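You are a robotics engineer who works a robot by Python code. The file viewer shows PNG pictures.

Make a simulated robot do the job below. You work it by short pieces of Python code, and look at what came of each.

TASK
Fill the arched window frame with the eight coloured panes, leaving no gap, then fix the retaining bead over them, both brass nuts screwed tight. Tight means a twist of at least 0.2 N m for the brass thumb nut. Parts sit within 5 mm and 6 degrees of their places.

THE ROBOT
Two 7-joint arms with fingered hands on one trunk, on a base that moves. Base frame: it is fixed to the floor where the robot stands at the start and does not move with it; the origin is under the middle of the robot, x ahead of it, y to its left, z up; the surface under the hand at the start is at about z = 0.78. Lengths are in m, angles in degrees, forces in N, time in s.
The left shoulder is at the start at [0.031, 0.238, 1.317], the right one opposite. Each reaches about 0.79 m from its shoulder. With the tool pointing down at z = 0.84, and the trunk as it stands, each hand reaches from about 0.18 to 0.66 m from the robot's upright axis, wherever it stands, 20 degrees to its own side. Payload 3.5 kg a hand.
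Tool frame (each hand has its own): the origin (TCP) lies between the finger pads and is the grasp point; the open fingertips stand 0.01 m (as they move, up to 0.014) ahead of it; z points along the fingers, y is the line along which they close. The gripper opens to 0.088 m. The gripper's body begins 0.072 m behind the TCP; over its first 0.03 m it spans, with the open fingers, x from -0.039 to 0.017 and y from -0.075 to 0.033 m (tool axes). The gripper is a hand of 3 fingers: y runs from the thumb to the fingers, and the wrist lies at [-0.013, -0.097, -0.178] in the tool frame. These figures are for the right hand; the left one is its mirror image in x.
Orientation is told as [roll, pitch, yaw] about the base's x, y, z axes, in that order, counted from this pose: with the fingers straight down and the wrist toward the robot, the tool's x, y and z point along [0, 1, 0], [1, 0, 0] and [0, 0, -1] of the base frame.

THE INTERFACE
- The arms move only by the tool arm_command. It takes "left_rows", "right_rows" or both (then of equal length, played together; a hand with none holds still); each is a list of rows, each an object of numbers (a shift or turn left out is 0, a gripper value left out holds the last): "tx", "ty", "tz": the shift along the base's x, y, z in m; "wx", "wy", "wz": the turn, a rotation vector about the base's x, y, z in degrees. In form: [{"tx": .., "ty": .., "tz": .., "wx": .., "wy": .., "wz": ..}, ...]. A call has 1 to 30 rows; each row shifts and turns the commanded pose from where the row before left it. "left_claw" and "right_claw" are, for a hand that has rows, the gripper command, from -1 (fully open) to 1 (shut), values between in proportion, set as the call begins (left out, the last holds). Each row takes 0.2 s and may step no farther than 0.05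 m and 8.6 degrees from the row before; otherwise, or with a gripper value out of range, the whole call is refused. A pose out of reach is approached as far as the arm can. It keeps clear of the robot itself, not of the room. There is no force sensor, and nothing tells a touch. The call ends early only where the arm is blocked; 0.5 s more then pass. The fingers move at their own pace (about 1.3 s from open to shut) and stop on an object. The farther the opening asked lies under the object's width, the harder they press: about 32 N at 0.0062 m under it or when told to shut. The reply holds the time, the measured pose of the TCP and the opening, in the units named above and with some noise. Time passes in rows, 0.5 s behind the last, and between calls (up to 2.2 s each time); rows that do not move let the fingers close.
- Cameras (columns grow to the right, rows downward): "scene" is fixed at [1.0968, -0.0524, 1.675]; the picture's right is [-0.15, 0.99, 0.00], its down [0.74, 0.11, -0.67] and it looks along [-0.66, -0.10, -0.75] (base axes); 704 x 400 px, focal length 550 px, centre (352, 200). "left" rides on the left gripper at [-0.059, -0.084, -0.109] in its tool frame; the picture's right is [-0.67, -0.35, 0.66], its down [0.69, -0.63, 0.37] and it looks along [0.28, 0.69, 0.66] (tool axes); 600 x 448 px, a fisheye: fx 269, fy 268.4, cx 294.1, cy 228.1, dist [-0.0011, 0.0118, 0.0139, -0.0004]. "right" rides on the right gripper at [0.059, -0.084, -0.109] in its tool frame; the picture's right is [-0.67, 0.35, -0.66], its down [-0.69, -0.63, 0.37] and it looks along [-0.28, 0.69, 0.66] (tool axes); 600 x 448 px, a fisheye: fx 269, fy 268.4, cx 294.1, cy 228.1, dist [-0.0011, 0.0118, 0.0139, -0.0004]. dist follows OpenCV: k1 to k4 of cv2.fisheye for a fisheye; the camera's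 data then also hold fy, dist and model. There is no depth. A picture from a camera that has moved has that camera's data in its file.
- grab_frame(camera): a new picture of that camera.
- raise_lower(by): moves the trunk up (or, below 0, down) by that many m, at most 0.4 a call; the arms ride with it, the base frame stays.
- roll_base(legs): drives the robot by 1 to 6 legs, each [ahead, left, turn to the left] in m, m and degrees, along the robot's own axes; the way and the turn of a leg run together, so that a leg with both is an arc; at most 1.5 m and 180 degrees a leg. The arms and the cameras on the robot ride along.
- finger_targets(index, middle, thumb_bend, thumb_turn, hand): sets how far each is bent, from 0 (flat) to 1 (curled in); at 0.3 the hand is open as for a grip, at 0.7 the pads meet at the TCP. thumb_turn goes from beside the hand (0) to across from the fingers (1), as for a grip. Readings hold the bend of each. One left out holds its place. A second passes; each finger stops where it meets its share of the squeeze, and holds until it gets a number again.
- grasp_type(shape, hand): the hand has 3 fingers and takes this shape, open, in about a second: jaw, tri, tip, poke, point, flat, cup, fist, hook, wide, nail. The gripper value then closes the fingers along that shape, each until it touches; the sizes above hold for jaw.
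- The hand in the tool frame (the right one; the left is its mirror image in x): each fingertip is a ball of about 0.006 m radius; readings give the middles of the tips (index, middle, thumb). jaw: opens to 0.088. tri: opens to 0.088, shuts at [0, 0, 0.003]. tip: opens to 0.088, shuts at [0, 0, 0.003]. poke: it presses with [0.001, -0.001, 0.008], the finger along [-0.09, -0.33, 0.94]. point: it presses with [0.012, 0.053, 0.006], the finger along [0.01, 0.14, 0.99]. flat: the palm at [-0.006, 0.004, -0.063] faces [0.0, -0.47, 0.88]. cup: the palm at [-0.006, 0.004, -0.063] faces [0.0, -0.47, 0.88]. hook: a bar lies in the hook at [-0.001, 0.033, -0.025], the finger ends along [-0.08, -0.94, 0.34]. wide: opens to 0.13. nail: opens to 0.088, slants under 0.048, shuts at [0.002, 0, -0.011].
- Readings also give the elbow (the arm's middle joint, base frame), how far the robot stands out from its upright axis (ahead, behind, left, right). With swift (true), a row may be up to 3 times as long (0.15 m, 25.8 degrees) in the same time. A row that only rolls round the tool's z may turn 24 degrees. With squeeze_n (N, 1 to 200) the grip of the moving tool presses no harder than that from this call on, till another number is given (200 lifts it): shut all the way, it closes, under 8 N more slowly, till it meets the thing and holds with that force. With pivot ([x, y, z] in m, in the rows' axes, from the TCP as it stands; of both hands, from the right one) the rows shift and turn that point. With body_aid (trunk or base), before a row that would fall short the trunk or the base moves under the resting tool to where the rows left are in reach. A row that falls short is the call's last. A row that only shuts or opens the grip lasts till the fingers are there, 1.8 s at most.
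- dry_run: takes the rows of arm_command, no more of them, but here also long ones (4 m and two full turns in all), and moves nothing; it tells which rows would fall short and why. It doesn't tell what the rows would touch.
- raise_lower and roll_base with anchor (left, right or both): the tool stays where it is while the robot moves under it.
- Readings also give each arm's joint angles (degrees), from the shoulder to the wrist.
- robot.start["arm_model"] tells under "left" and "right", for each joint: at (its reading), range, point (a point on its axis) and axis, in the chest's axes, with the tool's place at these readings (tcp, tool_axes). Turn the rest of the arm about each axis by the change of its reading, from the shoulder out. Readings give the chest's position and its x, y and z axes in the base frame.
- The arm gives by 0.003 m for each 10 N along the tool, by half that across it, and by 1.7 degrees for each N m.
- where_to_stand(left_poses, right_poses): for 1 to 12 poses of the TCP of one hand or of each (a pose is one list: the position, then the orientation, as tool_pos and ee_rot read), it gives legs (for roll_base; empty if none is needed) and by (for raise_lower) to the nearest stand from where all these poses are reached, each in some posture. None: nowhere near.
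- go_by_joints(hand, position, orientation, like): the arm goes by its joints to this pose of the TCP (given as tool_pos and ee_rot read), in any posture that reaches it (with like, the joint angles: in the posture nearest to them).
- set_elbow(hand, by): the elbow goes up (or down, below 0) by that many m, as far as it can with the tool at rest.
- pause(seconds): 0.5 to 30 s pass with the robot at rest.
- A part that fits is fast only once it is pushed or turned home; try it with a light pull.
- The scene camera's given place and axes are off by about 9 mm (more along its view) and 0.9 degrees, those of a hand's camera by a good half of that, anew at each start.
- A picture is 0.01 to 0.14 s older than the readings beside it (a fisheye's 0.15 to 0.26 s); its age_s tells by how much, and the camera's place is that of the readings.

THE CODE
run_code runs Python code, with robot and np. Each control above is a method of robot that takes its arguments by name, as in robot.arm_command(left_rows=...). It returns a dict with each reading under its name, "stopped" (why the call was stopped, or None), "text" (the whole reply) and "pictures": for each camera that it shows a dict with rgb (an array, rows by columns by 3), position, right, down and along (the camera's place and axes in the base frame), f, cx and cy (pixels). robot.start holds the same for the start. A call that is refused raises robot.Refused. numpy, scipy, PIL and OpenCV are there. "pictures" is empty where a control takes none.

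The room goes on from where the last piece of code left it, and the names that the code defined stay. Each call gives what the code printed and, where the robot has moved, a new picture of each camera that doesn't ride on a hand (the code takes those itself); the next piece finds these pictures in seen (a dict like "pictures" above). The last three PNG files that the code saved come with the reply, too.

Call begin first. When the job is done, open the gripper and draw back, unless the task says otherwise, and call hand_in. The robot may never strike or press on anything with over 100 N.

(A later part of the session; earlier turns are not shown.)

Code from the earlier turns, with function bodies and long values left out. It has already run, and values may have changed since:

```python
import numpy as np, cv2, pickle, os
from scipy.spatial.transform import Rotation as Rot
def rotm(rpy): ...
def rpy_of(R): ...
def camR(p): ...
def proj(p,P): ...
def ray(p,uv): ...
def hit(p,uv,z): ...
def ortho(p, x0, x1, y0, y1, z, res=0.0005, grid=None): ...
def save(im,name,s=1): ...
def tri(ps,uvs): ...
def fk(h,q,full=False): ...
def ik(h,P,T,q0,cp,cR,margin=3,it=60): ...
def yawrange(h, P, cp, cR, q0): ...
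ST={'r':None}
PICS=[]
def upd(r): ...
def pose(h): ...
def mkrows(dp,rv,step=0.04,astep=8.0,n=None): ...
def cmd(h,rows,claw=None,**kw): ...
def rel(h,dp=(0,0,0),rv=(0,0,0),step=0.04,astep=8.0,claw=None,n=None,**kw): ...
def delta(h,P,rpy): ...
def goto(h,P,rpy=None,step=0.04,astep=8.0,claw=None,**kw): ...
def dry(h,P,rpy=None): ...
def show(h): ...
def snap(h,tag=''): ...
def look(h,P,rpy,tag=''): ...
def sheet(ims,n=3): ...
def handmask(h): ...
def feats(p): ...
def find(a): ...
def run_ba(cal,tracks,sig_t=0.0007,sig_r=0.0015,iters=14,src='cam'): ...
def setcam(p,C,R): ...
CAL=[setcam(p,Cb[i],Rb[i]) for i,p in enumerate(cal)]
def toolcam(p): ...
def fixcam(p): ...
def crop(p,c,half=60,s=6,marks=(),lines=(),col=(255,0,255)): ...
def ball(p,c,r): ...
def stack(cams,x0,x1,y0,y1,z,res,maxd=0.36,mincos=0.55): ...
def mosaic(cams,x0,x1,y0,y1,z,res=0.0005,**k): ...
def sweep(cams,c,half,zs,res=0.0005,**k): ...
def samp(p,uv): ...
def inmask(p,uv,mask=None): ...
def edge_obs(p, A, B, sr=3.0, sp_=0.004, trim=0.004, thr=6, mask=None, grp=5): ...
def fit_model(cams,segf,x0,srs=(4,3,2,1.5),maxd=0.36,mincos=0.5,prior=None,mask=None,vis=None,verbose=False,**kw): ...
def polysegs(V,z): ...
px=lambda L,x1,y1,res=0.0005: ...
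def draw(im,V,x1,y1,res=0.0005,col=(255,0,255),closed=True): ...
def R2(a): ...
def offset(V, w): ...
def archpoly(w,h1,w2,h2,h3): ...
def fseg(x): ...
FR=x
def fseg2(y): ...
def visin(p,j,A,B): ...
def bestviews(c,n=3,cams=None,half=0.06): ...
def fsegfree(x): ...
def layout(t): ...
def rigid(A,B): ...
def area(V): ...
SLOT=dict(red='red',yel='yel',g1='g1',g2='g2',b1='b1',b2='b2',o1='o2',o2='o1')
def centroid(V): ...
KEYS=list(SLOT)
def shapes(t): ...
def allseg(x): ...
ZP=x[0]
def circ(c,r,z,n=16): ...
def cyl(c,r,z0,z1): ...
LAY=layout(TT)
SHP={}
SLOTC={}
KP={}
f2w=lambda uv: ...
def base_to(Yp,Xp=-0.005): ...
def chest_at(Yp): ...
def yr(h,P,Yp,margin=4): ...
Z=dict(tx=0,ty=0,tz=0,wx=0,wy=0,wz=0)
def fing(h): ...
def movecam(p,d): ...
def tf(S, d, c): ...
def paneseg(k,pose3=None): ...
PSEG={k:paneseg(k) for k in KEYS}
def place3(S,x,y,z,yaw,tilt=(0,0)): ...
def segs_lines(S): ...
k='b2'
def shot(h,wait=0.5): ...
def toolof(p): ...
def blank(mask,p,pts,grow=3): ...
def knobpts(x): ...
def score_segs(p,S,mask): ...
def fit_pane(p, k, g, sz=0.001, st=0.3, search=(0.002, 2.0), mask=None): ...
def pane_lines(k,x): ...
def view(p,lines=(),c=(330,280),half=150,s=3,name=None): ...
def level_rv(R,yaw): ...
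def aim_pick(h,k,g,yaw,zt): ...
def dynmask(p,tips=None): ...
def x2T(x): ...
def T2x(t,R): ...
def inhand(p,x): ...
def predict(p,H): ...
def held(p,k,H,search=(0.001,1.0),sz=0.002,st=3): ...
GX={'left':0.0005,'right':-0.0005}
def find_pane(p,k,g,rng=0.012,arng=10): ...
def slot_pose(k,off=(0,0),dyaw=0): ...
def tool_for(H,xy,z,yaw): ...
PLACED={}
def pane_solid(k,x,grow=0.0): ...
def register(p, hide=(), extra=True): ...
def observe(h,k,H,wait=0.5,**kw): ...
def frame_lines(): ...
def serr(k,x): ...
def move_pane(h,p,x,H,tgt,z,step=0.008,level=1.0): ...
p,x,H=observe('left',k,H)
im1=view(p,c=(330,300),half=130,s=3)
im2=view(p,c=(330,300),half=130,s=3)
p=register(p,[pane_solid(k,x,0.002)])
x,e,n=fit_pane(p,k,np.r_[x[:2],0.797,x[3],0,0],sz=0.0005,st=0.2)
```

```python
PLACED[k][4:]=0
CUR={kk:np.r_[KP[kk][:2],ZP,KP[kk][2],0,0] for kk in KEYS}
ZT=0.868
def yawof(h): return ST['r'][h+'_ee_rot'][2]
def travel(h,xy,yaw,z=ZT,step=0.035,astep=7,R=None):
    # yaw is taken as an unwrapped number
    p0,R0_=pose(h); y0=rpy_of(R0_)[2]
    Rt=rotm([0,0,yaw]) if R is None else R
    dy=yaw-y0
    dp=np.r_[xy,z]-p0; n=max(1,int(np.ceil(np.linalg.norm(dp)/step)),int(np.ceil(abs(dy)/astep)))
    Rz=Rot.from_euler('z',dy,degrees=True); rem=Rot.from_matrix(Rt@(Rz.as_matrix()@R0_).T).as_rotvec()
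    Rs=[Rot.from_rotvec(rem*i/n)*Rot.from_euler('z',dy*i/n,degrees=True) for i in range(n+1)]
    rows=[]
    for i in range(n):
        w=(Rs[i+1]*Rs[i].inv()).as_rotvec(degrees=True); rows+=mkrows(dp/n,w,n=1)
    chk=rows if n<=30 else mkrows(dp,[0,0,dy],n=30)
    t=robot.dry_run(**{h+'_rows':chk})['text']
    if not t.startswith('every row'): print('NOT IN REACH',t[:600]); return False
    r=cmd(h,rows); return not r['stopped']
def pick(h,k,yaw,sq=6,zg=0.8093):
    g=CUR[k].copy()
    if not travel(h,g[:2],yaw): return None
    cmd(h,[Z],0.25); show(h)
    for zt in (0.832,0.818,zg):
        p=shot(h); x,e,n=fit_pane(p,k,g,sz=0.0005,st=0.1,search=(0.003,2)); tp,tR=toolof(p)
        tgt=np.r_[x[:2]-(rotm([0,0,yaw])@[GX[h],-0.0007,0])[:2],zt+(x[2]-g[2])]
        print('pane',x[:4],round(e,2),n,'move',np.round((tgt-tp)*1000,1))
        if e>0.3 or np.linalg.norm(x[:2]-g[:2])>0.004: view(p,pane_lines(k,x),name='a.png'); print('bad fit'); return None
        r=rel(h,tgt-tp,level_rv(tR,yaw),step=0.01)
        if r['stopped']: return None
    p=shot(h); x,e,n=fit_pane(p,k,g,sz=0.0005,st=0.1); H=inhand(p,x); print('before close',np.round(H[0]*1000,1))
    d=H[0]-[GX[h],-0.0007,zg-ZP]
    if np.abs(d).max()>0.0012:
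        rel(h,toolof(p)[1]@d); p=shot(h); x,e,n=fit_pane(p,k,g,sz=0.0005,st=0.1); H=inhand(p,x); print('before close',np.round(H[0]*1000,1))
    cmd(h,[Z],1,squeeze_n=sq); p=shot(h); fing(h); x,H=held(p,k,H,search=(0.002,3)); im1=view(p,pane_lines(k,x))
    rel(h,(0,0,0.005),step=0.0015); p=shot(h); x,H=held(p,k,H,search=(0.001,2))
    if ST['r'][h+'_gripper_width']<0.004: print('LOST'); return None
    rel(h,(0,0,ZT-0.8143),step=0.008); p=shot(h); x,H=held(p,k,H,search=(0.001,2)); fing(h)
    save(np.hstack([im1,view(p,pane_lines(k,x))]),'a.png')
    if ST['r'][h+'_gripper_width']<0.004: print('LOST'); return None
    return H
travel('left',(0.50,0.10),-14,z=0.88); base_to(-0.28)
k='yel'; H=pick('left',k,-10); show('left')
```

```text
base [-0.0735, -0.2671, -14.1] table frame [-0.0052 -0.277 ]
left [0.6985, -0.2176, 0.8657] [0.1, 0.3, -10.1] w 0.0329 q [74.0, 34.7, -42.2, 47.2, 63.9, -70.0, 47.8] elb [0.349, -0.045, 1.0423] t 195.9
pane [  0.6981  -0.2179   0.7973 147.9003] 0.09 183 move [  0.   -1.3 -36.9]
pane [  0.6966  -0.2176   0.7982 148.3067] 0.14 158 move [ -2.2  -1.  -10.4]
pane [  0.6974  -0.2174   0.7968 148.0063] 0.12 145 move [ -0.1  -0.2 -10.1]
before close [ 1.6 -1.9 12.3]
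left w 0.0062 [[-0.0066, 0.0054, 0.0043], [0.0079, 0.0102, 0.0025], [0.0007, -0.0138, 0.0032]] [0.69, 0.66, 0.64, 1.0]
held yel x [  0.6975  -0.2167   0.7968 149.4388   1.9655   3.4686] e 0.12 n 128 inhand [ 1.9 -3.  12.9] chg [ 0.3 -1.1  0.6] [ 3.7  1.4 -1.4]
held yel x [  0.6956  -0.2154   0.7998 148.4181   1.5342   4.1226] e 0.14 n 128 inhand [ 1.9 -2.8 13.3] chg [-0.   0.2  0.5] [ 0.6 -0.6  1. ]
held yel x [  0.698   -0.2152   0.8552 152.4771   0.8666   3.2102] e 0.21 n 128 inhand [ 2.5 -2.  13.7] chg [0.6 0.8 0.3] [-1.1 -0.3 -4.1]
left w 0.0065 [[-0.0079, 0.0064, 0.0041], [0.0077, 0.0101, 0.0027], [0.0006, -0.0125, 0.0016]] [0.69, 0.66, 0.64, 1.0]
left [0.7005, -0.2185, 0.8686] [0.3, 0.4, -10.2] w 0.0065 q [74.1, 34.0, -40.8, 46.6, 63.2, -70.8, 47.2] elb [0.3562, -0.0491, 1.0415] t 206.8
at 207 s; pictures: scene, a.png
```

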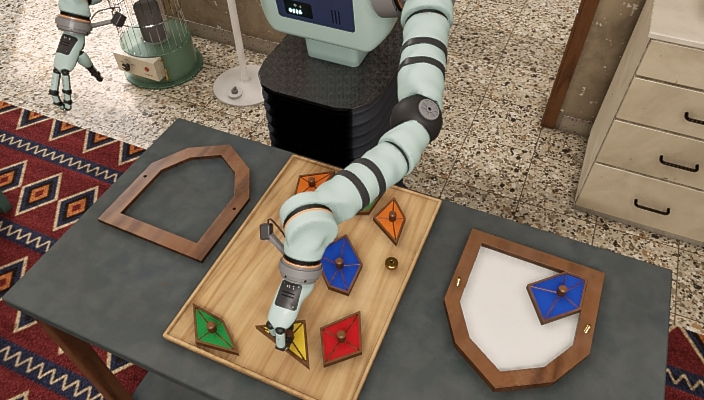

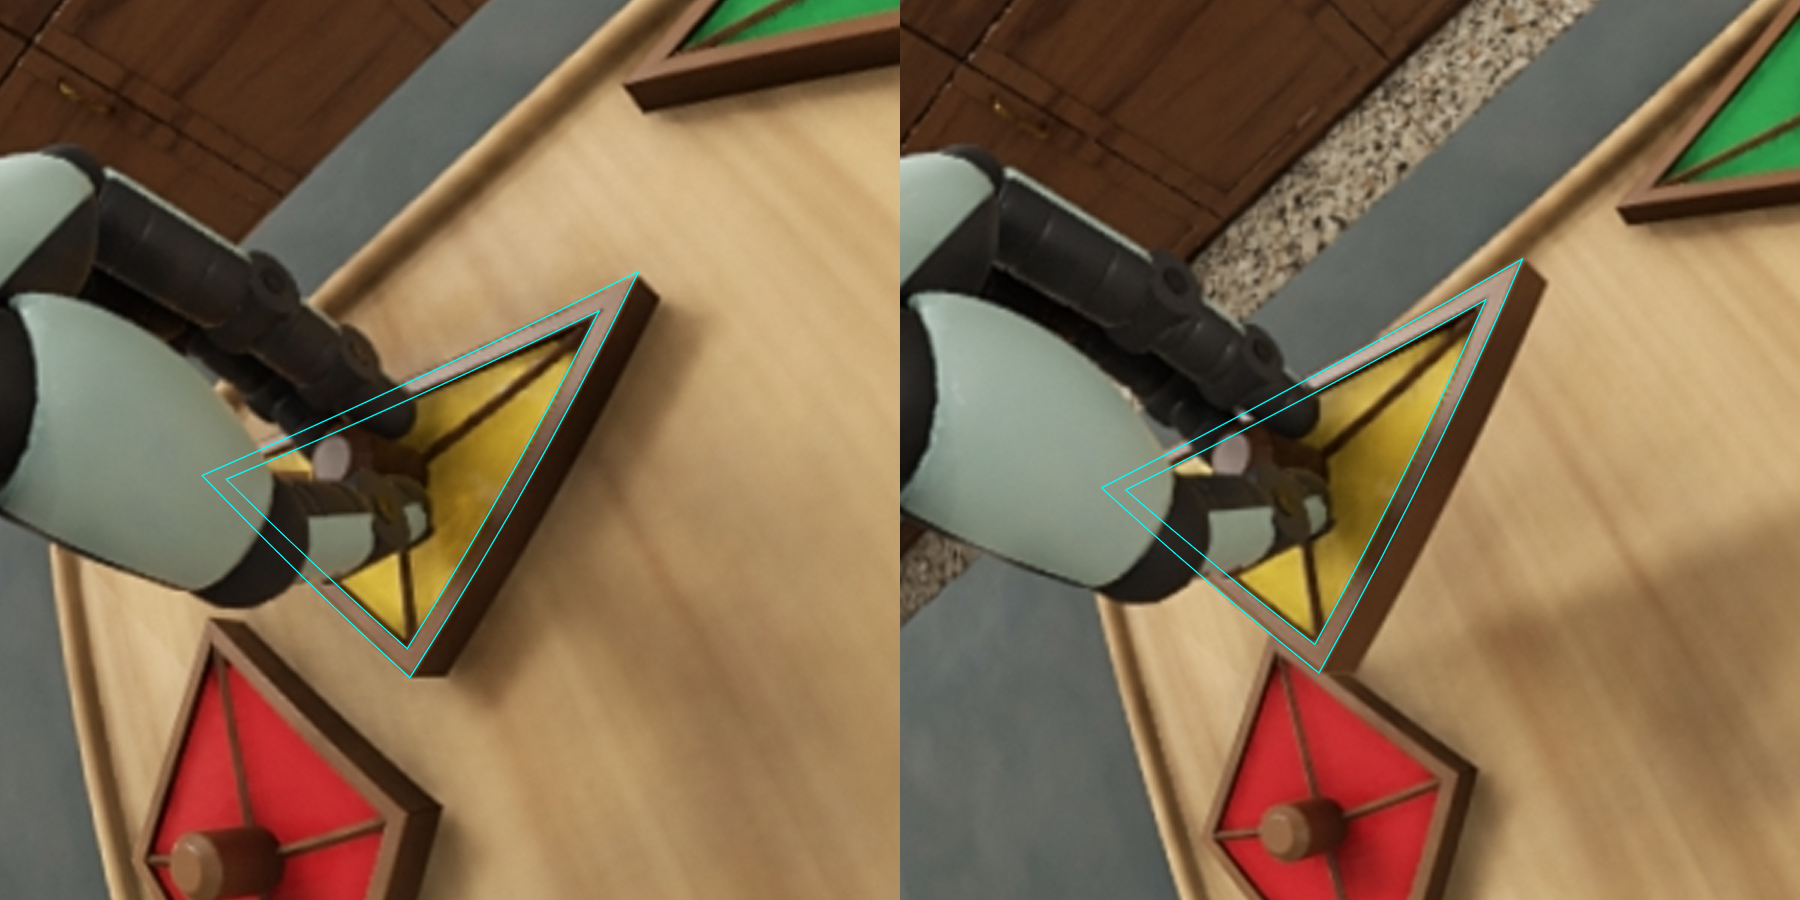

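```python
def set_down(h,k,H,xy,dyaw):
    y0=yawof(h)
    if not travel(h,xy,y0+dyaw*0.3,step=0.02,astep=5): return
    p=shot(h); x,H=held(p,k,H,search=(0.002,4)); fing(h)
    if not travel(h,xy,y0+dyaw,z=0.825,step=0.005,astep=5): return
    p=shot(h); x,H=held(p,k,H,search=(0.002,4)); fing(h); show(h)
    if ST['r'][h+'_gripper_width']<0.003: print('LOST'); return
    move_pane(h,p,x,H,[x[0],x[1],x[3]],0.802,step=0.004); p=shot(h); x,H=held(p,k,H,search=(0.001,2))
    move_pane(h,p,x,H,[x[0],x[1],x[3]],0.7975,step=0.002); p=shot(h); x,H=held(p,k,H,search=(0.001,2))
    cmd(h,[Z],0.25); rel(h,(0,0,0.045),step=0.012)
    p=shot(h); x,e,n=fit_pane(p,k,[x[0],x[1],ZP,x[3],0,0],sz=0.0005,st=0.1,search=(0.003,4)); print('down',x,e,n)
    CUR[k]=np.r_[x[:2],ZP,x[3],0,0]; view(p,pane_lines(k,x),name='a.png')
set_down('left',k,H,(0.555,-0.295),-85)
```

```text
held yel x [  0.5493  -0.29     0.8561 122.9707  -1.1854   3.4879] e 0.18 n 129 inhand [ 2.6 -2.3 13.2] chg [ 0.1 -0.3 -0.4] [-0.7 -3.1  4.5]
left w 0.0068 [[-0.0072, 0.0037, 0.0043], [0.0077, 0.0101, 0.0027], [0.0006, -0.0125, 0.0016]] [0.69, 0.67, 0.64, 1.0]
held yel x [ 0.5592 -0.294   0.8113 64.3511  2.2794 -0.2528] e 0.10 n 128 inhand [ 2.8 -2.4 12.9] chg [ 0.3 -0.1 -0.4] [-0.   3.1 -1.6]
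left w 0.0069 [[-0.0072, 0.0037, 0.0043], [0.0077, 0.0101, 0.0027], [0.0006, -0.0125, 0.0016]] [0.7, 0.67, 0.64, 1.0]
left [0.5564, -0.2955, 0.8241] [-0.1, 0.1, -95.4] w 0.0069 q [66.1, 32.7, -37.7, 55.6, 112.0, -87.0, -35.1] elb [0.3392, -0.0364, 1.0018] t 213.1
   move [ 0.1  0.5 -9.2] [-2.28  0.25 -0.  ]
held yel x [ 0.5598 -0.2934  0.8036 64.3814  0.2013 -0.0718] e 0.10 n 128 inhand [ 2.8 -2.4 12.8] chg [-0.  -0.1 -0.1] [ 0.1  0.1 -0. ]
   move [ 0.  0. -6.] [-0.2   0.07  0.  ]
held yel x [ 0.5599 -0.2941  0.7968 64.2428 -0.3878 -0.0642] e 0.08 n 128 inhand [ 2.8 -2.5 12.7] chg [ 0. -0. -0.] [-0.2 -0.1  0.1]
down [ 0.5591 -0.2934  0.7976 62.9062  0.0033  0.0024] 0.05714433617253915 160
at 219 s; pictures: scene, a.png
```

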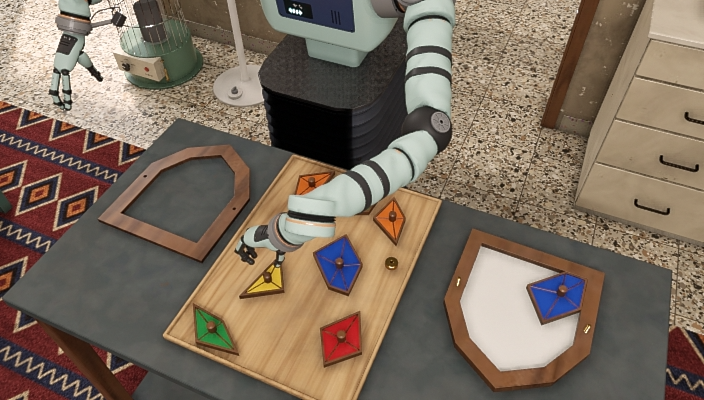

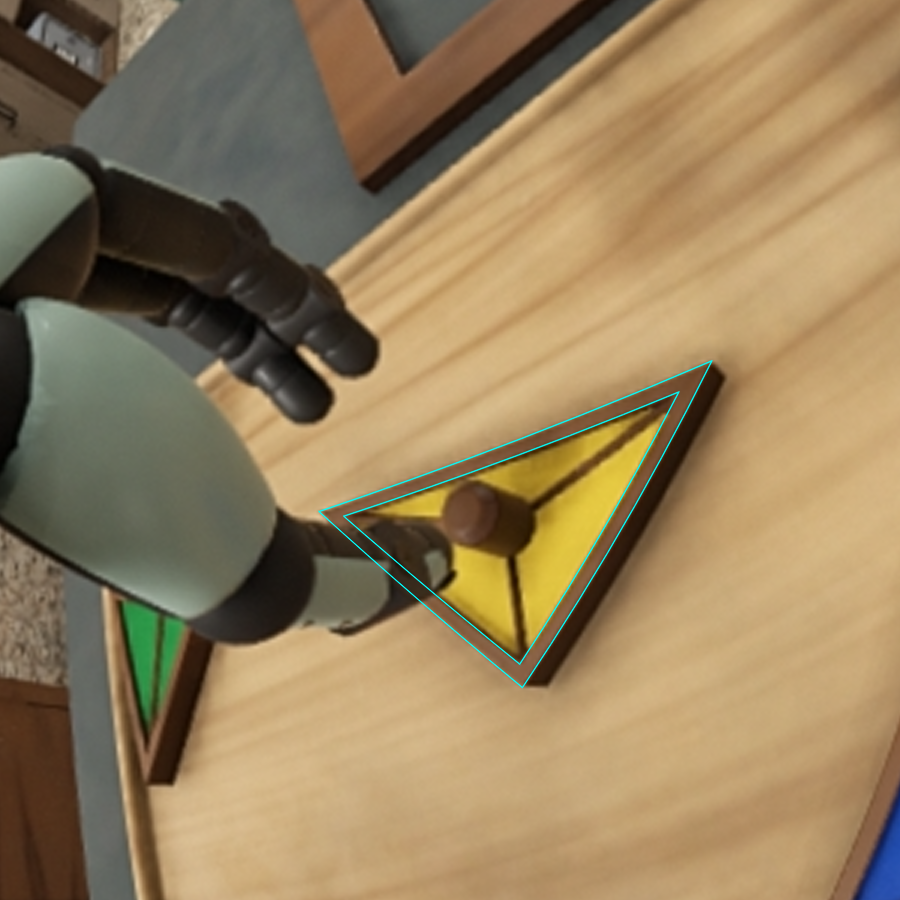

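```python
GX={'left':0.0001,'right':-0.0001}; GY=0.0003
def pick(h,k,yaw,sq=7,zg=0.8093,claw=0.85):
    g=CUR[k].copy()
    if not travel(h,g[:2],yaw): return None
    cmd(h,[Z],0.25); show(h)
    for zt in (0.832,0.818,zg):
        p=shot(h); x,e,n=fit_pane(p,k,g,sz=0.0005,st=0.1,search=(0.003,2)); tp,tR=toolof(p)
        tgt=np.r_[x[:2]-(rotm([0,0,yaw])@[GX[h],GY,0])[:2],zt+(x[2]-g[2])]
        print('pane',x[:4],round(e,2),n,'move',np.round((tgt-tp)*1000,1))
        if e>0.3 or np.linalg.norm(x[:2]-g[:2])>0.004: view(p,pane_lines(k,x),name='a.png'); print('bad fit'); return None
        r=rel(h,tgt-tp,level_rv(tR,yaw),step=0.01)
        if r['stopped']: return None
    for it in range(5):
        p=shot(h); x,e,n=fit_pane(p,k,g,sz=0.0005,st=0.1); H=inhand(p,x); print('before close',np.round(H[0]*1000,1))
        d=H[0]-[GX[h],GY,zg-ZP]
        if np.all(np.abs(d)<[0.0006,0.001,0.001]) or it==4: break
        rel(h,toolof(p)[1]@d*0.8)
    cmd(h,[Z],claw,squeeze_n=sq); p=shot(h); fing(h); x,H=held(p,k,H,search=(0.002,3)); im1=view(p,pane_lines(k,x))
    rel(h,(0,0,0.005),step=0.0015); p=shot(h); x,H2=held(p,k,H,search=(0.001,2))
    if ST['r'][h+'_gripper_width']<0.004 or abs(H2[0][2]-H[0][2])>0.002 or x[2]<0.799: print('LOST?'); view(p,pane_lines(k,x),name='a.png'); return None
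    H=H2
    rel(h,(0,0,ZT-0.8143),step=0.008); p=shot(h); x,H=held(p,k,H,search=(0.001,2)); fing(h)
    save(np.hstack([im1,view(p,pane_lines(k,x))]),'a.png')
    if ST['r'][h+'_gripper_width']<0.004: print('LOST'); return None
    return H
H=pick('left',k,30); show('left')
```

```text
left [0.5607, -0.2912, 0.8695] [0.1, 0.0, 30.0] w 0.0321 q [67.3, 24.8, -42.7, 78.0, 66.6, -132.5, 135.2] elb [0.3326, -0.0802, 0.9902] t 223.6
pane [ 0.5586 -0.2952  0.798  63.1248] 0.1 226 move [ -1.2  -4.4 -37.3]
pane [ 0.5596 -0.2955  0.7977 63.1328] 0.08 198 move [  0.7  -0.3 -12.2]
pane [ 0.56   -0.2951  0.798  63.1658] 0.08 173 move [ -0.7  -0.7 -10.1]
before close [ 0.  -0.2 11.8]
left w 0.012 [[-0.0076, 0.0106, 0.0028], [0.0067, 0.0108, 0.0036], [0.0, -0.0111, 0.0015]] [0.66, 0.66, 0.64, 1.0]
held yel x [ 0.5595 -0.2947  0.7972 63.7038 -0.1456  0.5235] e 0.07 n 159 inhand [-0.2 -0.2 11.7] chg [-0.3  0.  -0.1] [ 0.5  0.1 -0.5]
held yel x [ 0.5582 -0.2967  0.8009 63.2766  0.1386  1.0142] e 0.09 n 163 inhand [-0.1 -0.2 11.8] chg [0.1 0.  0.1] [0.3 0.5 0.5]
held yel x [ 0.5587 -0.2957  0.8571 63.2461  0.3105  1.2668] e 0.08 n 162 inhand [-0.1  0.  12. ] chg [0.  0.2 0.2] [ 0.1  0.3 -0. ]
left w 0.0119 [[-0.0076, 0.0106, 0.0028], [0.0067, 0.0108, 0.0036], [0.0, -0.0111, 0.0015]] [0.66, 0.66, 0.64, 1.0]
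left [0.5591, -0.2956, 0.8691] [0.4, -0.3, 30.0] w 0.0119 q [67.4, 23.9, -42.8, 77.6, 66.0, -132.8, 135.4] elb [0.3336, -0.0818, 0.9886] t 234.4
at 234 s; pictures: scene, a.png
```

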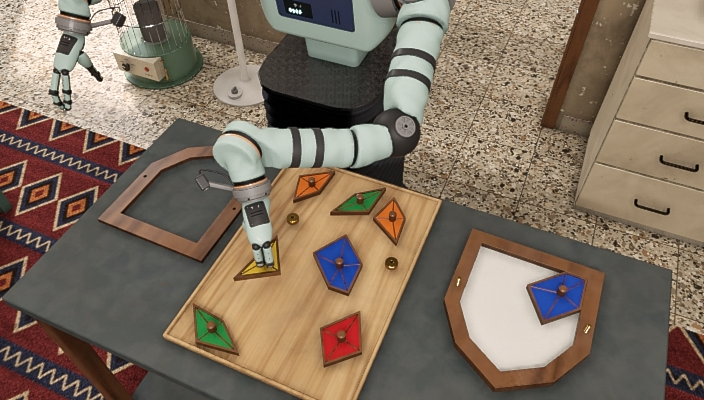

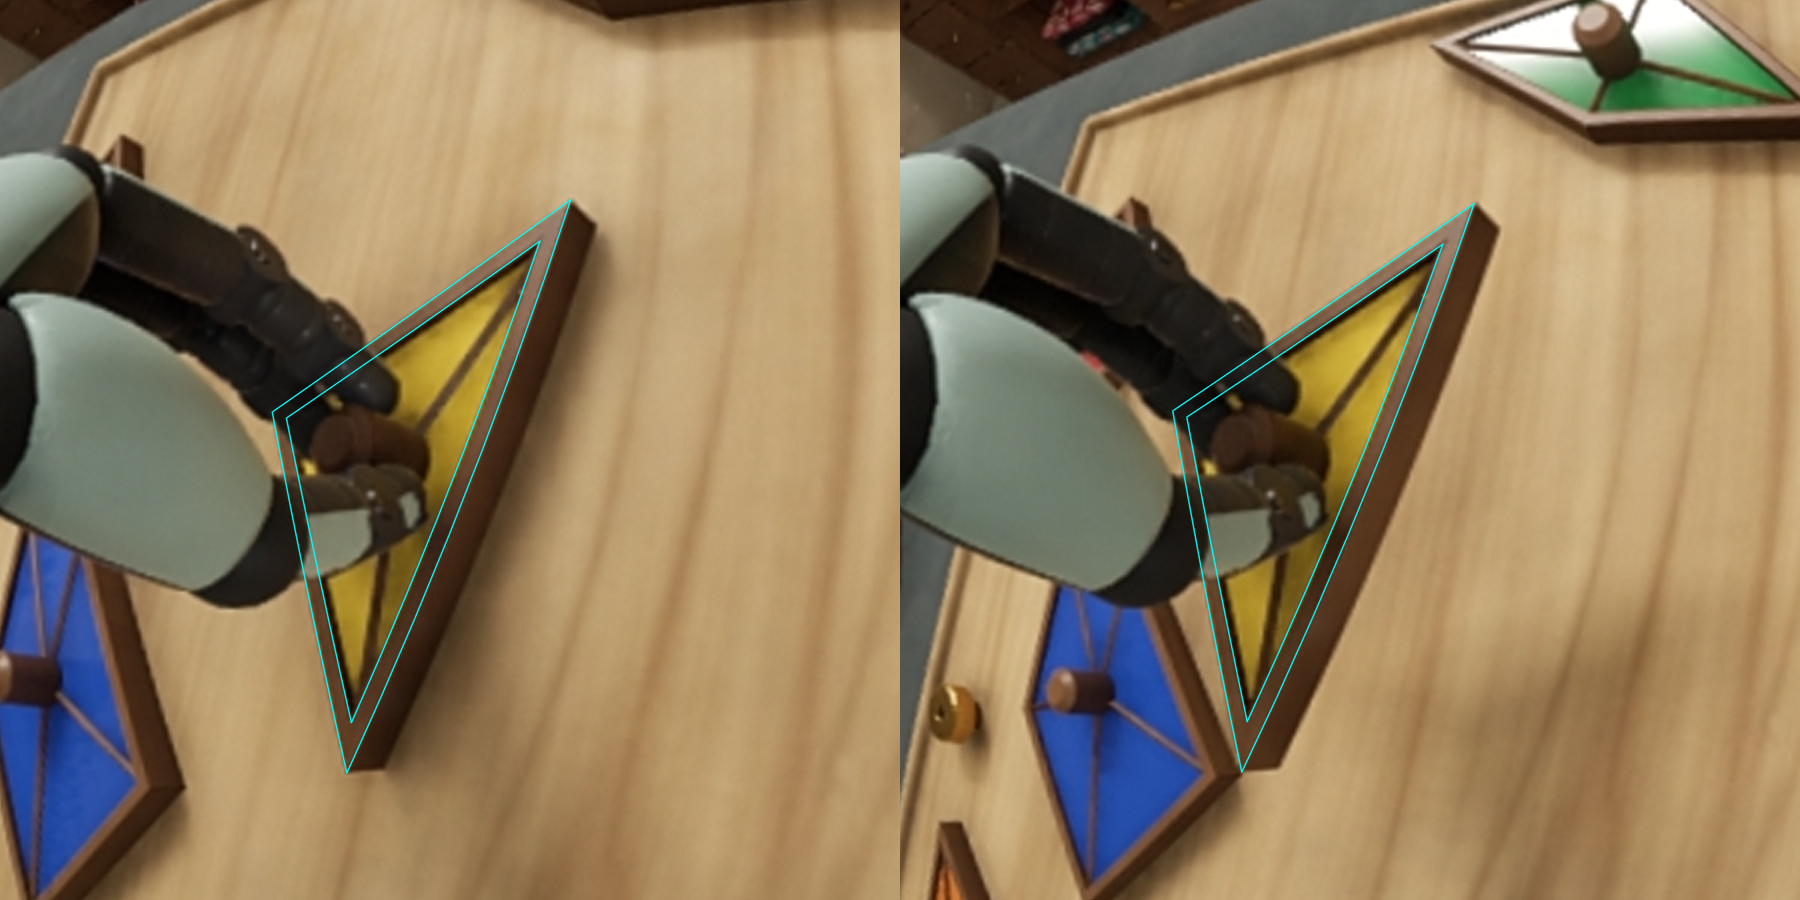

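```python
def over_slot(h,k,H,off,z=0.856):
    s=slot_pose(k,off); tp,tR=tool_for(H,s[:2],z,s[2]); yaw=rpy_of(tR)[2]
    ok=travel(h,tp[:2],yaw,z=tp[2],R=tR,step=0.022,astep=5); show(h); fing(h); return ok
travel('left',(0.50,-0.14),-10,step=0.022,astep=5); base_to(-0.03); fing('left')
p=shot('left'); x,H=held(p,k,H,search=(0.002,4))
over_slot('left',k,H,(0.002,-0.004))
p,x,H=observe('left',k,H,search=(0.002,3)); print(serr(k,x))
def servo(h,k,p,x,H,off,z,tol=0.0008,n=3,dyaw=0,step=0.008):
    for i in range(n):
        s=slot_pose(k,off,dyaw); r=move_pane(h,p,x,H,s,z,step=step); p,x,H=observe(h,k,H); print(serr(k,x))
        if r['stopped']: break
        if np.linalg.norm(x[:2]-s[:2])<tol and abs(x[2]-z)<0.0012 and abs((x[3]-s[2]+180)%360-180)<0.5 and np.hypot(*x[4:6])<0.8: break
    return p,x,H
p,x,H=servo('left',k,p,x,H,(0.002,-0.005),0.830,n=1)
p,x,H=servo('left',k,p,x,H,(0.002,-0.005),0.814,tol=0.0012)
def pview(p,k,x,name='a.png'): return view(p,pane_lines(k,x)+frame_lines(),c=(350,280),half=160,s=3,name=name)
pview(p,k,x)
```

```text
base [-0.0129, -0.0356, -14.0] table frame [-0.0037 -0.0377]
left w 0.0111 [[-0.0082, 0.0099, 0.0026], [0.008, 0.0107, 0.0041], [0.0, -0.0111, 0.0015]] [0.66, 0.65, 0.64, 1.0]
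held yel x [ 0.5629  0.0983  0.8533 21.3412 -2.2409  2.7851] e 0.21 n 163 inhand [ 0.3  0.1 12.6] chg [0.4 0.1 0.6] [ 0.8 -2.9  2.2]
left [0.459, 0.195, 0.8677] [2.4, -2.2, -46.8] w 0.0099 q [-3.0, 93.6, -6.3, 127.6, 81.7, -39.6, 21.0] elb [0.1981, 0.4685, 1.1267] t 241.4
left w 0.0099 [[-0.0082, 0.0099, 0.0026], [0.0063, 0.0109, 0.0041], [0.0, -0.0111, 0.0015]] [0.66, 0.65, 0.65, 1.0]
reg [ 0.4  0.3 -1. ] [-0.02  0.02 -0.01] e 0.10 n 280
held yel x [  0.4587   0.193    0.8566 -13.4822   1.9175  -1.913 ] e 0.16 n 167 inhand [-0.4  0.2 12.9] chg [-0.7  0.1  0.4] [ 0.3  2.7 -2.2]
slot err u,v mm [ 0.52 -4.71] z 0.8566 yaw 2.39 tilt [ 1.92 -1.91]
   move [  1.8  -0.2 -26.6] [-1.88  1.95 -2.39]
reg [ 0.4  1.4 -0.4] [-0.09 -0.   -0.05] e 0.11 n 284
held yel x [  0.4602   0.1915   0.8301 -15.7302  -2.0358   1.1364] e 0.15 n 165 inhand [-0.4  0.1 12.9] chg [-0.1 -0.1 -0.1] [-1.  -2.3 -0.1]
slot err u,v mm [ 2.45 -5.79] z 0.8301 yaw 0.14 tilt [-2.04  1.14]
   move [ -0.5   0.4 -16. ] [ 2.03 -1.14 -0.14]
reg [ 0.6  0.2 -0.4] [-0.01  0.01 -0.04] e 0.14 n 287
held yel x [  0.4597   0.193    0.8149 -17.261   -1.4192   0.8416] e 0.18 n 165 inhand [-0.4 -0.2 12.7] chg [ 0.1 -0.4 -0.2] [-0.3 -1.3  1. ]
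slot err u,v mm [ 1.48 -4.45] z 0.8149 yaw -1.39 tilt [-1.42  0.84]
   move [ 0.2 -1.  -0.9] [ 1.43 -0.82  1.39]
reg [0.8 1.1 0.3] [ 0.    0.02 -0.03] e 0.11 n 287
held yel x [  0.4601   0.1924   0.8142 -14.894    1.3677  -0.6727] e 0.16 n 165 inhand [-0.5  0.1 12.8] chg [-0.1  0.3  0.1] [ 0.3  1.4 -0.9]
slot err u,v mm [ 2.05 -4.88] z 0.8142 yaw 0.97 tilt [ 1.37 -0.67]
   move [ 0.1  0.2 -0.2] [-1.36  0.68 -0.97]
reg [1.2 0.8 0.4] [-0.03 -0.09 -0.07] e 0.14 n 289
held yel x [  0.4596   0.1925   0.8143 -16.5434  -0.3419   0.429 ] e 0.17 n 165 inhand [-0.5 -0.1 12.7] chg [-0.  -0.2 -0.1] [ 0.  -1.   0.7]
slot err u,v mm [ 1.56 -4.91] z 0.8143 yaw -0.67 tilt [-0.34  0.43]
at 247 s; pictures: scene, a.png
```

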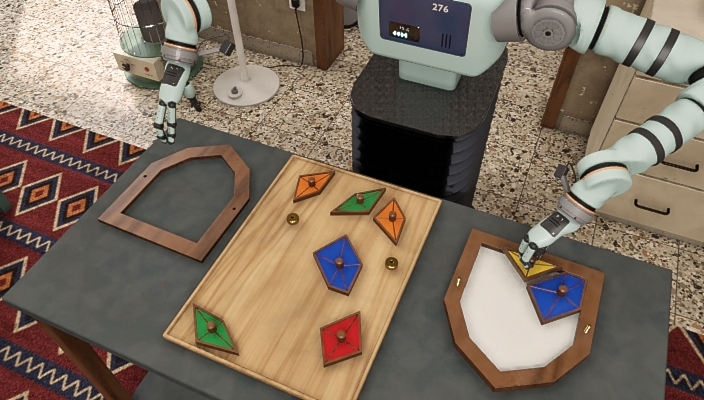

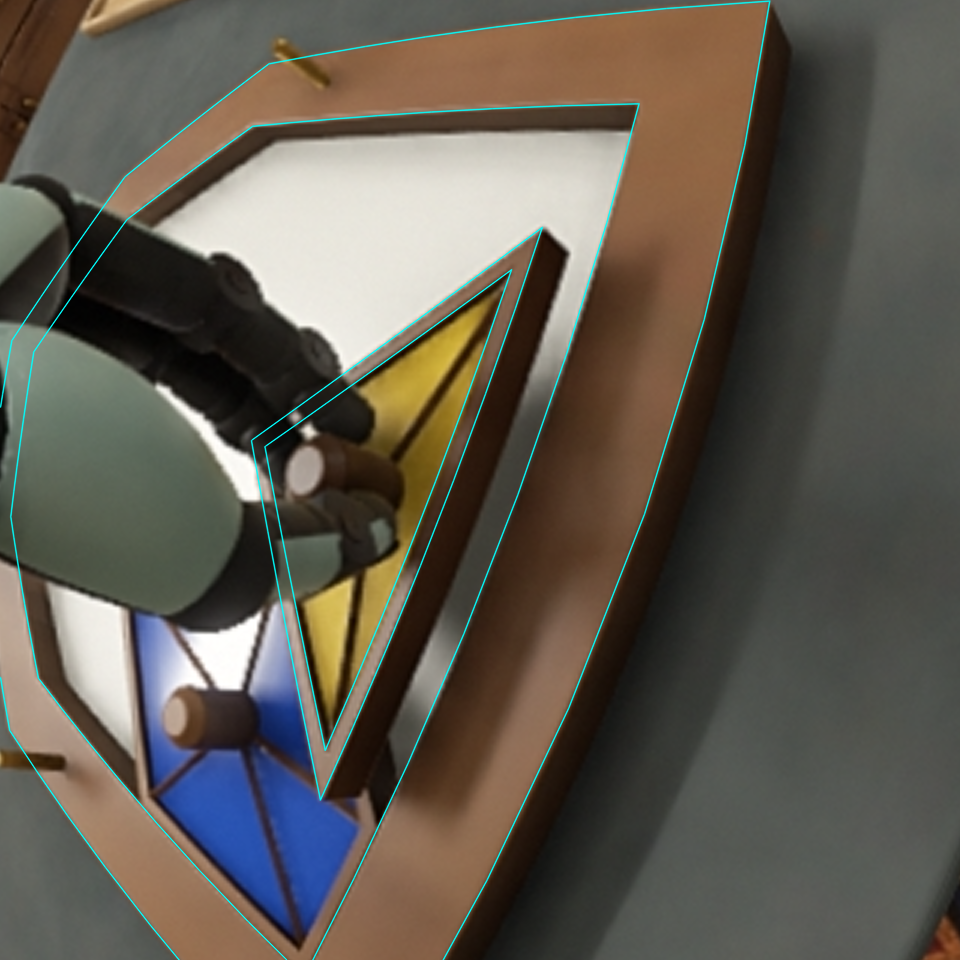

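```python
def release(h,k,x,up=0.05):
    cmd(h,[Z],0.3); rel(h,(0,0,up),step=0.012)
    p=shot(h); p=register(p,[pane_solid(k,x,0.002)]); x,e,n=fit_pane(p,k,np.r_[x[:2],0.797,x[3],0,0],sz=0.0003,st=0.05,search=(0.001,1)); print('released',serr(k,x),round(e,2),n)
    PLACED[k]=x; return p,x
def step(h,k,p,x,H,off,z,level=0.5,dyaw=0,st=0.003,ygain=0.6):
    s=slot_pose(k,off,dyaw); s[2]=x[3]+ygain*((s[2]-x[3]+180)%360-180)
    move_pane(h,p,x,H,s,z,step=st,level=level); p,x,H=observe(h,k,H); print(serr(k,x)); return p,x,H
p,x,H=step('left',k,p,x,H,(0.002,-0.005),0.805)
if abs(x[2]-0.805)<0.002 and np.hypot(*x[4:6])<2.5:
    p,x,H=step('left',k,p,x,H,(0.001,-0.003),0.7985)
    p,x,H=step('left',k,p,x,H,(-0.002,0.0012),0.7975)
pview(p,k,x)
```

```text
move [ 0.3 -0.2 -9.3] [ 0.17 -0.21  0.4 ]
reg [ 0.6  0.3 -0.4] [-0.02 -0.02 -0.07] e 0.17 n 289
held yel x [  0.4602   0.1916   0.8036 -17.0032  -1.4014   1.2983] e 0.16 n 166 inhand [-0.5 -0.4 12.6] chg [ 0.  -0.3 -0.1] [-0.3 -1.3  1. ]
slot err u,v mm [ 2.38 -5.7 ] z 0.8036 yaw -1.13 tilt [-1.4  1.3]
   move [-0.7  2.8 -5.1] [ 0.71 -0.64  0.68]
reg [ 0.1  1.5 -0.5] [-0.    0.05 -0.02] e 0.18 n 292
held yel x [  0.4582   0.195    0.7982 -14.903    0.3087  -0.1742] e 0.11 n 165 inhand [-0.7 -0.3 12.4] chg [-0.3  0.2 -0.2] [ 0.3  1.4 -1.2]
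slot err u,v mm [-0.47 -2.94] z 0.7982 yaw 0.97 tilt [ 0.31 -0.17]
   move [-0.3  4.4 -0.7] [-0.15  0.09 -0.58]
reg [ 1.2  0.3 -0.3] [-0.05 -0.01 -0.09] e 0.14 n 294
held yel x [  0.4584   0.1992   0.7988 -15.215    1.5208  -1.0754] e 0.15 n 165 inhand [-0.5  0.1 12.7] chg [0.3 0.4 0.3] [ 0.3  1.5 -0.2]
slot err u,v mm [-1.41  1.18] z 0.7988 yaw 0.65 tilt [ 1.52 -1.08]
at 251 s; pictures: scene, a.png
```

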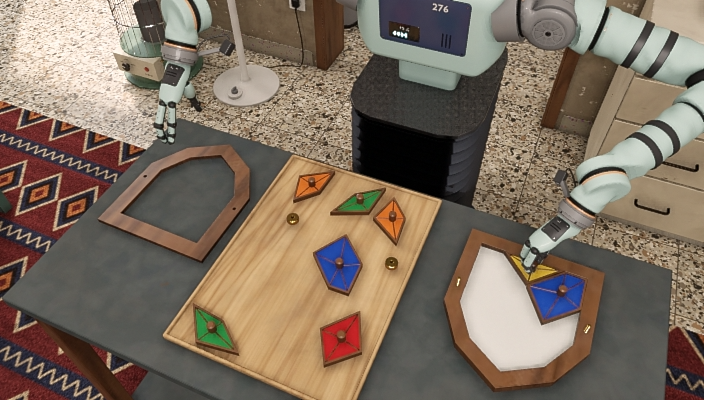

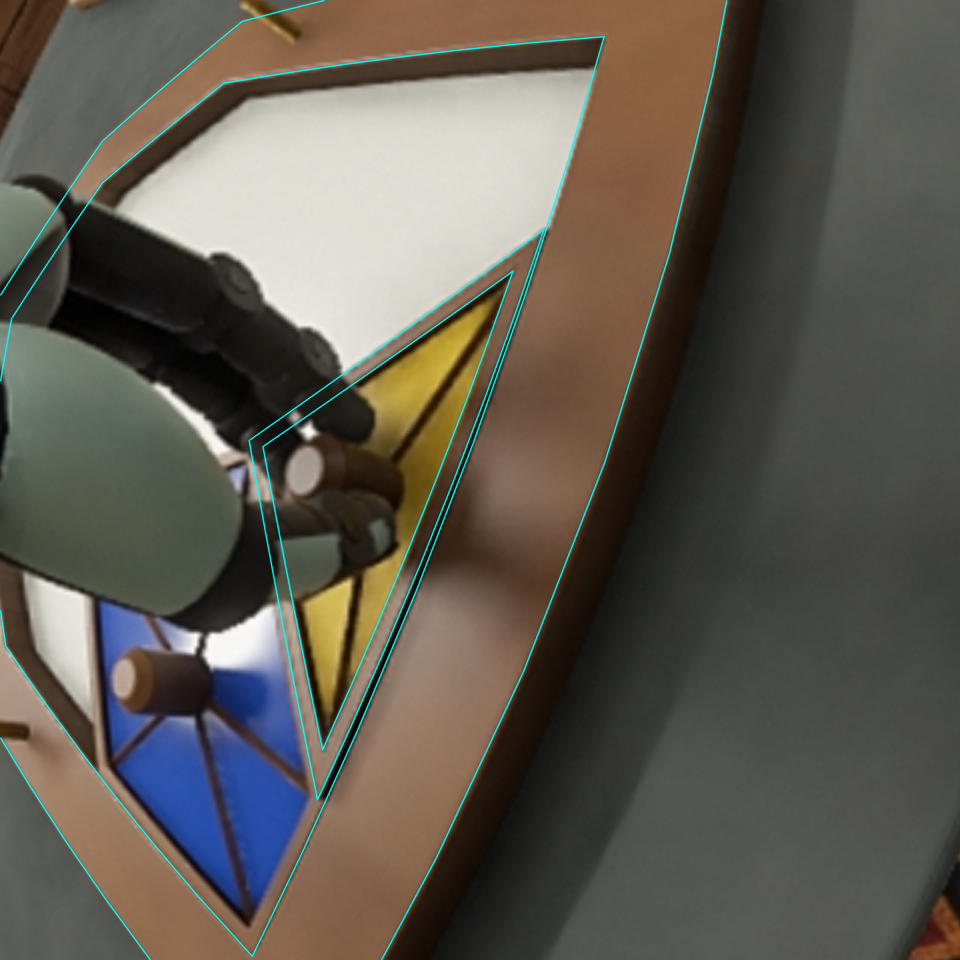

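```python
p,x,H=step('left',k,p,x,H,(-0.002,0.0012),0.7968)
p,x=release('left',k,x)
view(p,c=(390,280),half=140,s=4,name='a.png')
```

```text
move [-0.4  0.3 -2. ] [-0.75  0.55 -0.39]
reg [0.5 0.8 0.1] [-0.    0.03 -0.1 ] e 0.18 n 294
held yel x [  0.4584   0.1993   0.7977 -12.2036   3.0871  -2.7724] e 0.19 n 165 inhand [-0.6 -0.2 11.7] chg [-0.1 -0.3 -1. ] [ 0.6  3.5 -3.4]
slot err u,v mm [-1.44  1.26] z 0.7977 yaw 3.67 tilt [ 3.09 -2.77]
reg [ 0.3  0.2 -0.3] [-0.01  0.06 -0.03] e 0.10 n 283
released slot err u,v mm [-1.13  1.52] z 0.7971 yaw 0.62 tilt [-0.01 -0.01] 0.25 213
at 256 s; pictures: scene, a.png
```

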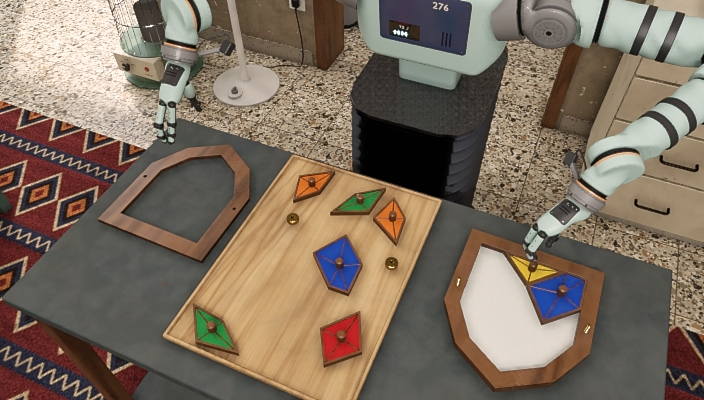

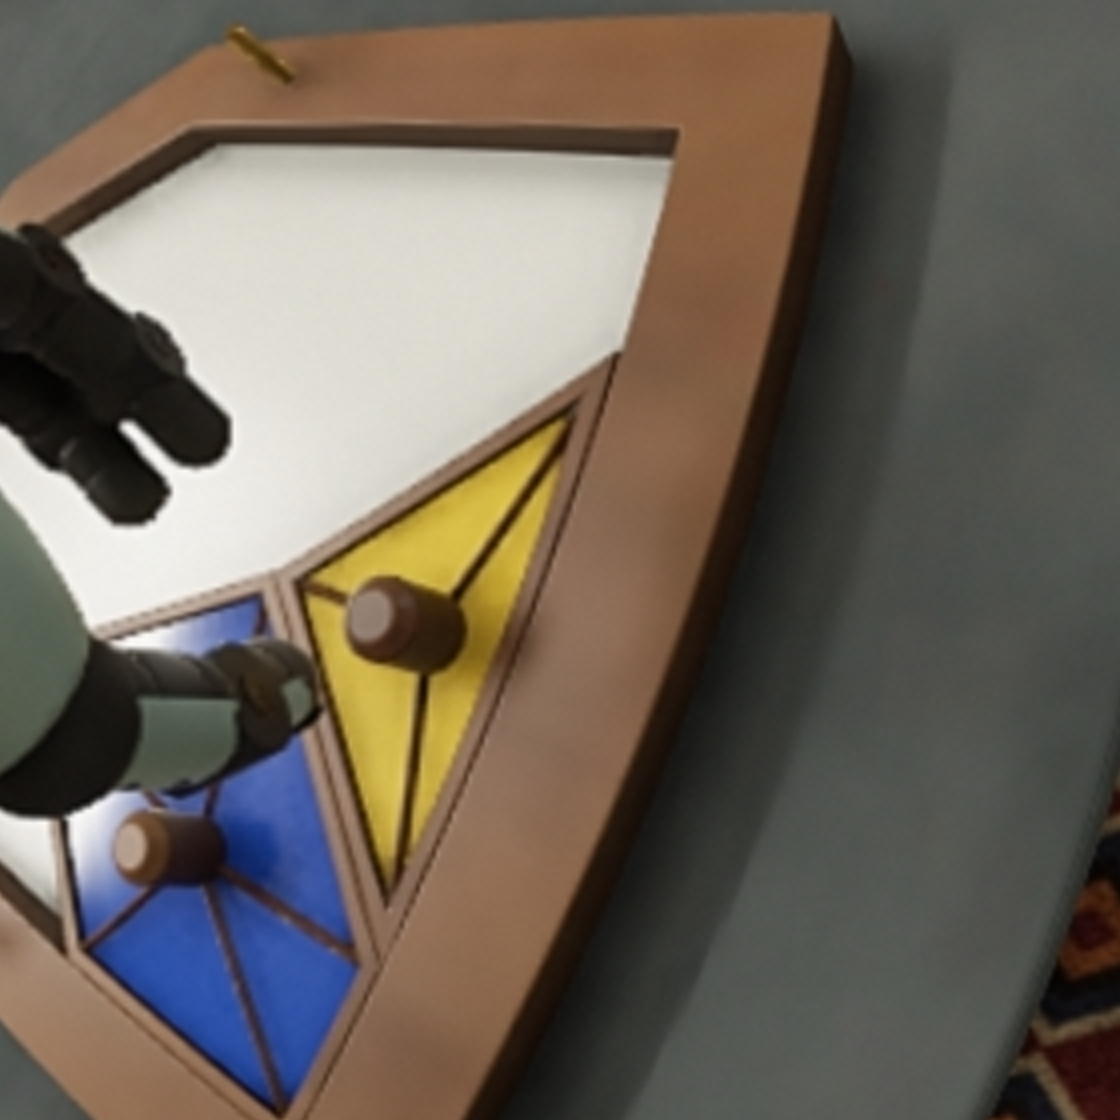

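```python
def ribsegs(k,z,hw,mode=0):
    V=LAY[SLOT[k]]-SLOTC[k] if mode==0 else offset(SHP[k],0.00385); Vin=offset(SHP[k],0.0065); S=[]
    for v,vi in zip(V,Vin):
        d=v/np.linalg.norm(v); n=np.array([-d[1],d[0]]); L=vi@d
        if L<0.016: continue
        for s in (-1,1): S.append([np.r_[d*0.007+s*hw*n,z],np.r_[d*L+s*hw*n,z]])
    return np.array(S)
for mode in (0,1):
    f=lambda x:np.vstack([place3(ribsegs(k_,x[0],x[1],mode),*KP[k_][:2],ZP,KP[k_][2]) for k_ in KEYS])
    print(mode,fit_model(CAL,f,[-0.003,0.001],srs=(1.5,1.2,1.0),maxd=0.25,mincos=0.6,sp_=0.004))
def botvis(k,x,p):
    V=SHP[k]; t,R=x2T(x); c=R.T@(p['position']-t); d=np.roll(V,-1,0)-V; n=np.stack([d[:,1],-d[:,0]],1)*np.sign(area(V)); n/=np.linalg.norm(n,axis=1,keepdims=True)
    return ((c[:2]-V)*n).sum(1)/c[2]
ps=[fixcam(q) for q in PICS if q['hand']=='left'][-60:]
q=[q for q in PICS if q['hand']=='left' and abs(q['tp'][2]-0.8691)<0.0003][-1]; q=fixcam(q); q['mask']=dynmask(q,np.array([[-0.0076, 0.0106, 0.0028], [0.0067, 0.0108, 0.0036], [0.0, -0.0111, 0.0015]]))
xx=np.array([0.5587,-0.2957,0.8571,63.2461,0.3105,1.2668])
S=np.vstack([PSEG['yel'],ribsegs('yel',-0.003,0.001),polysegs(SHP['yel'],-0.012)[botvis('yel',xx,q)>0.15]])
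view(q,segs_lines(place3(S,*xx[:4],xx[4:])),c=(325,290),half=110,s=6,name='a.png')
```

```text
0 (array([-0.0023,  0.0014]), 0.376271347414265, 800)
1 (array([-0.0019,  0.0015]), 0.2224381488931186, 897)
at 256 s; pictures: a.png
```

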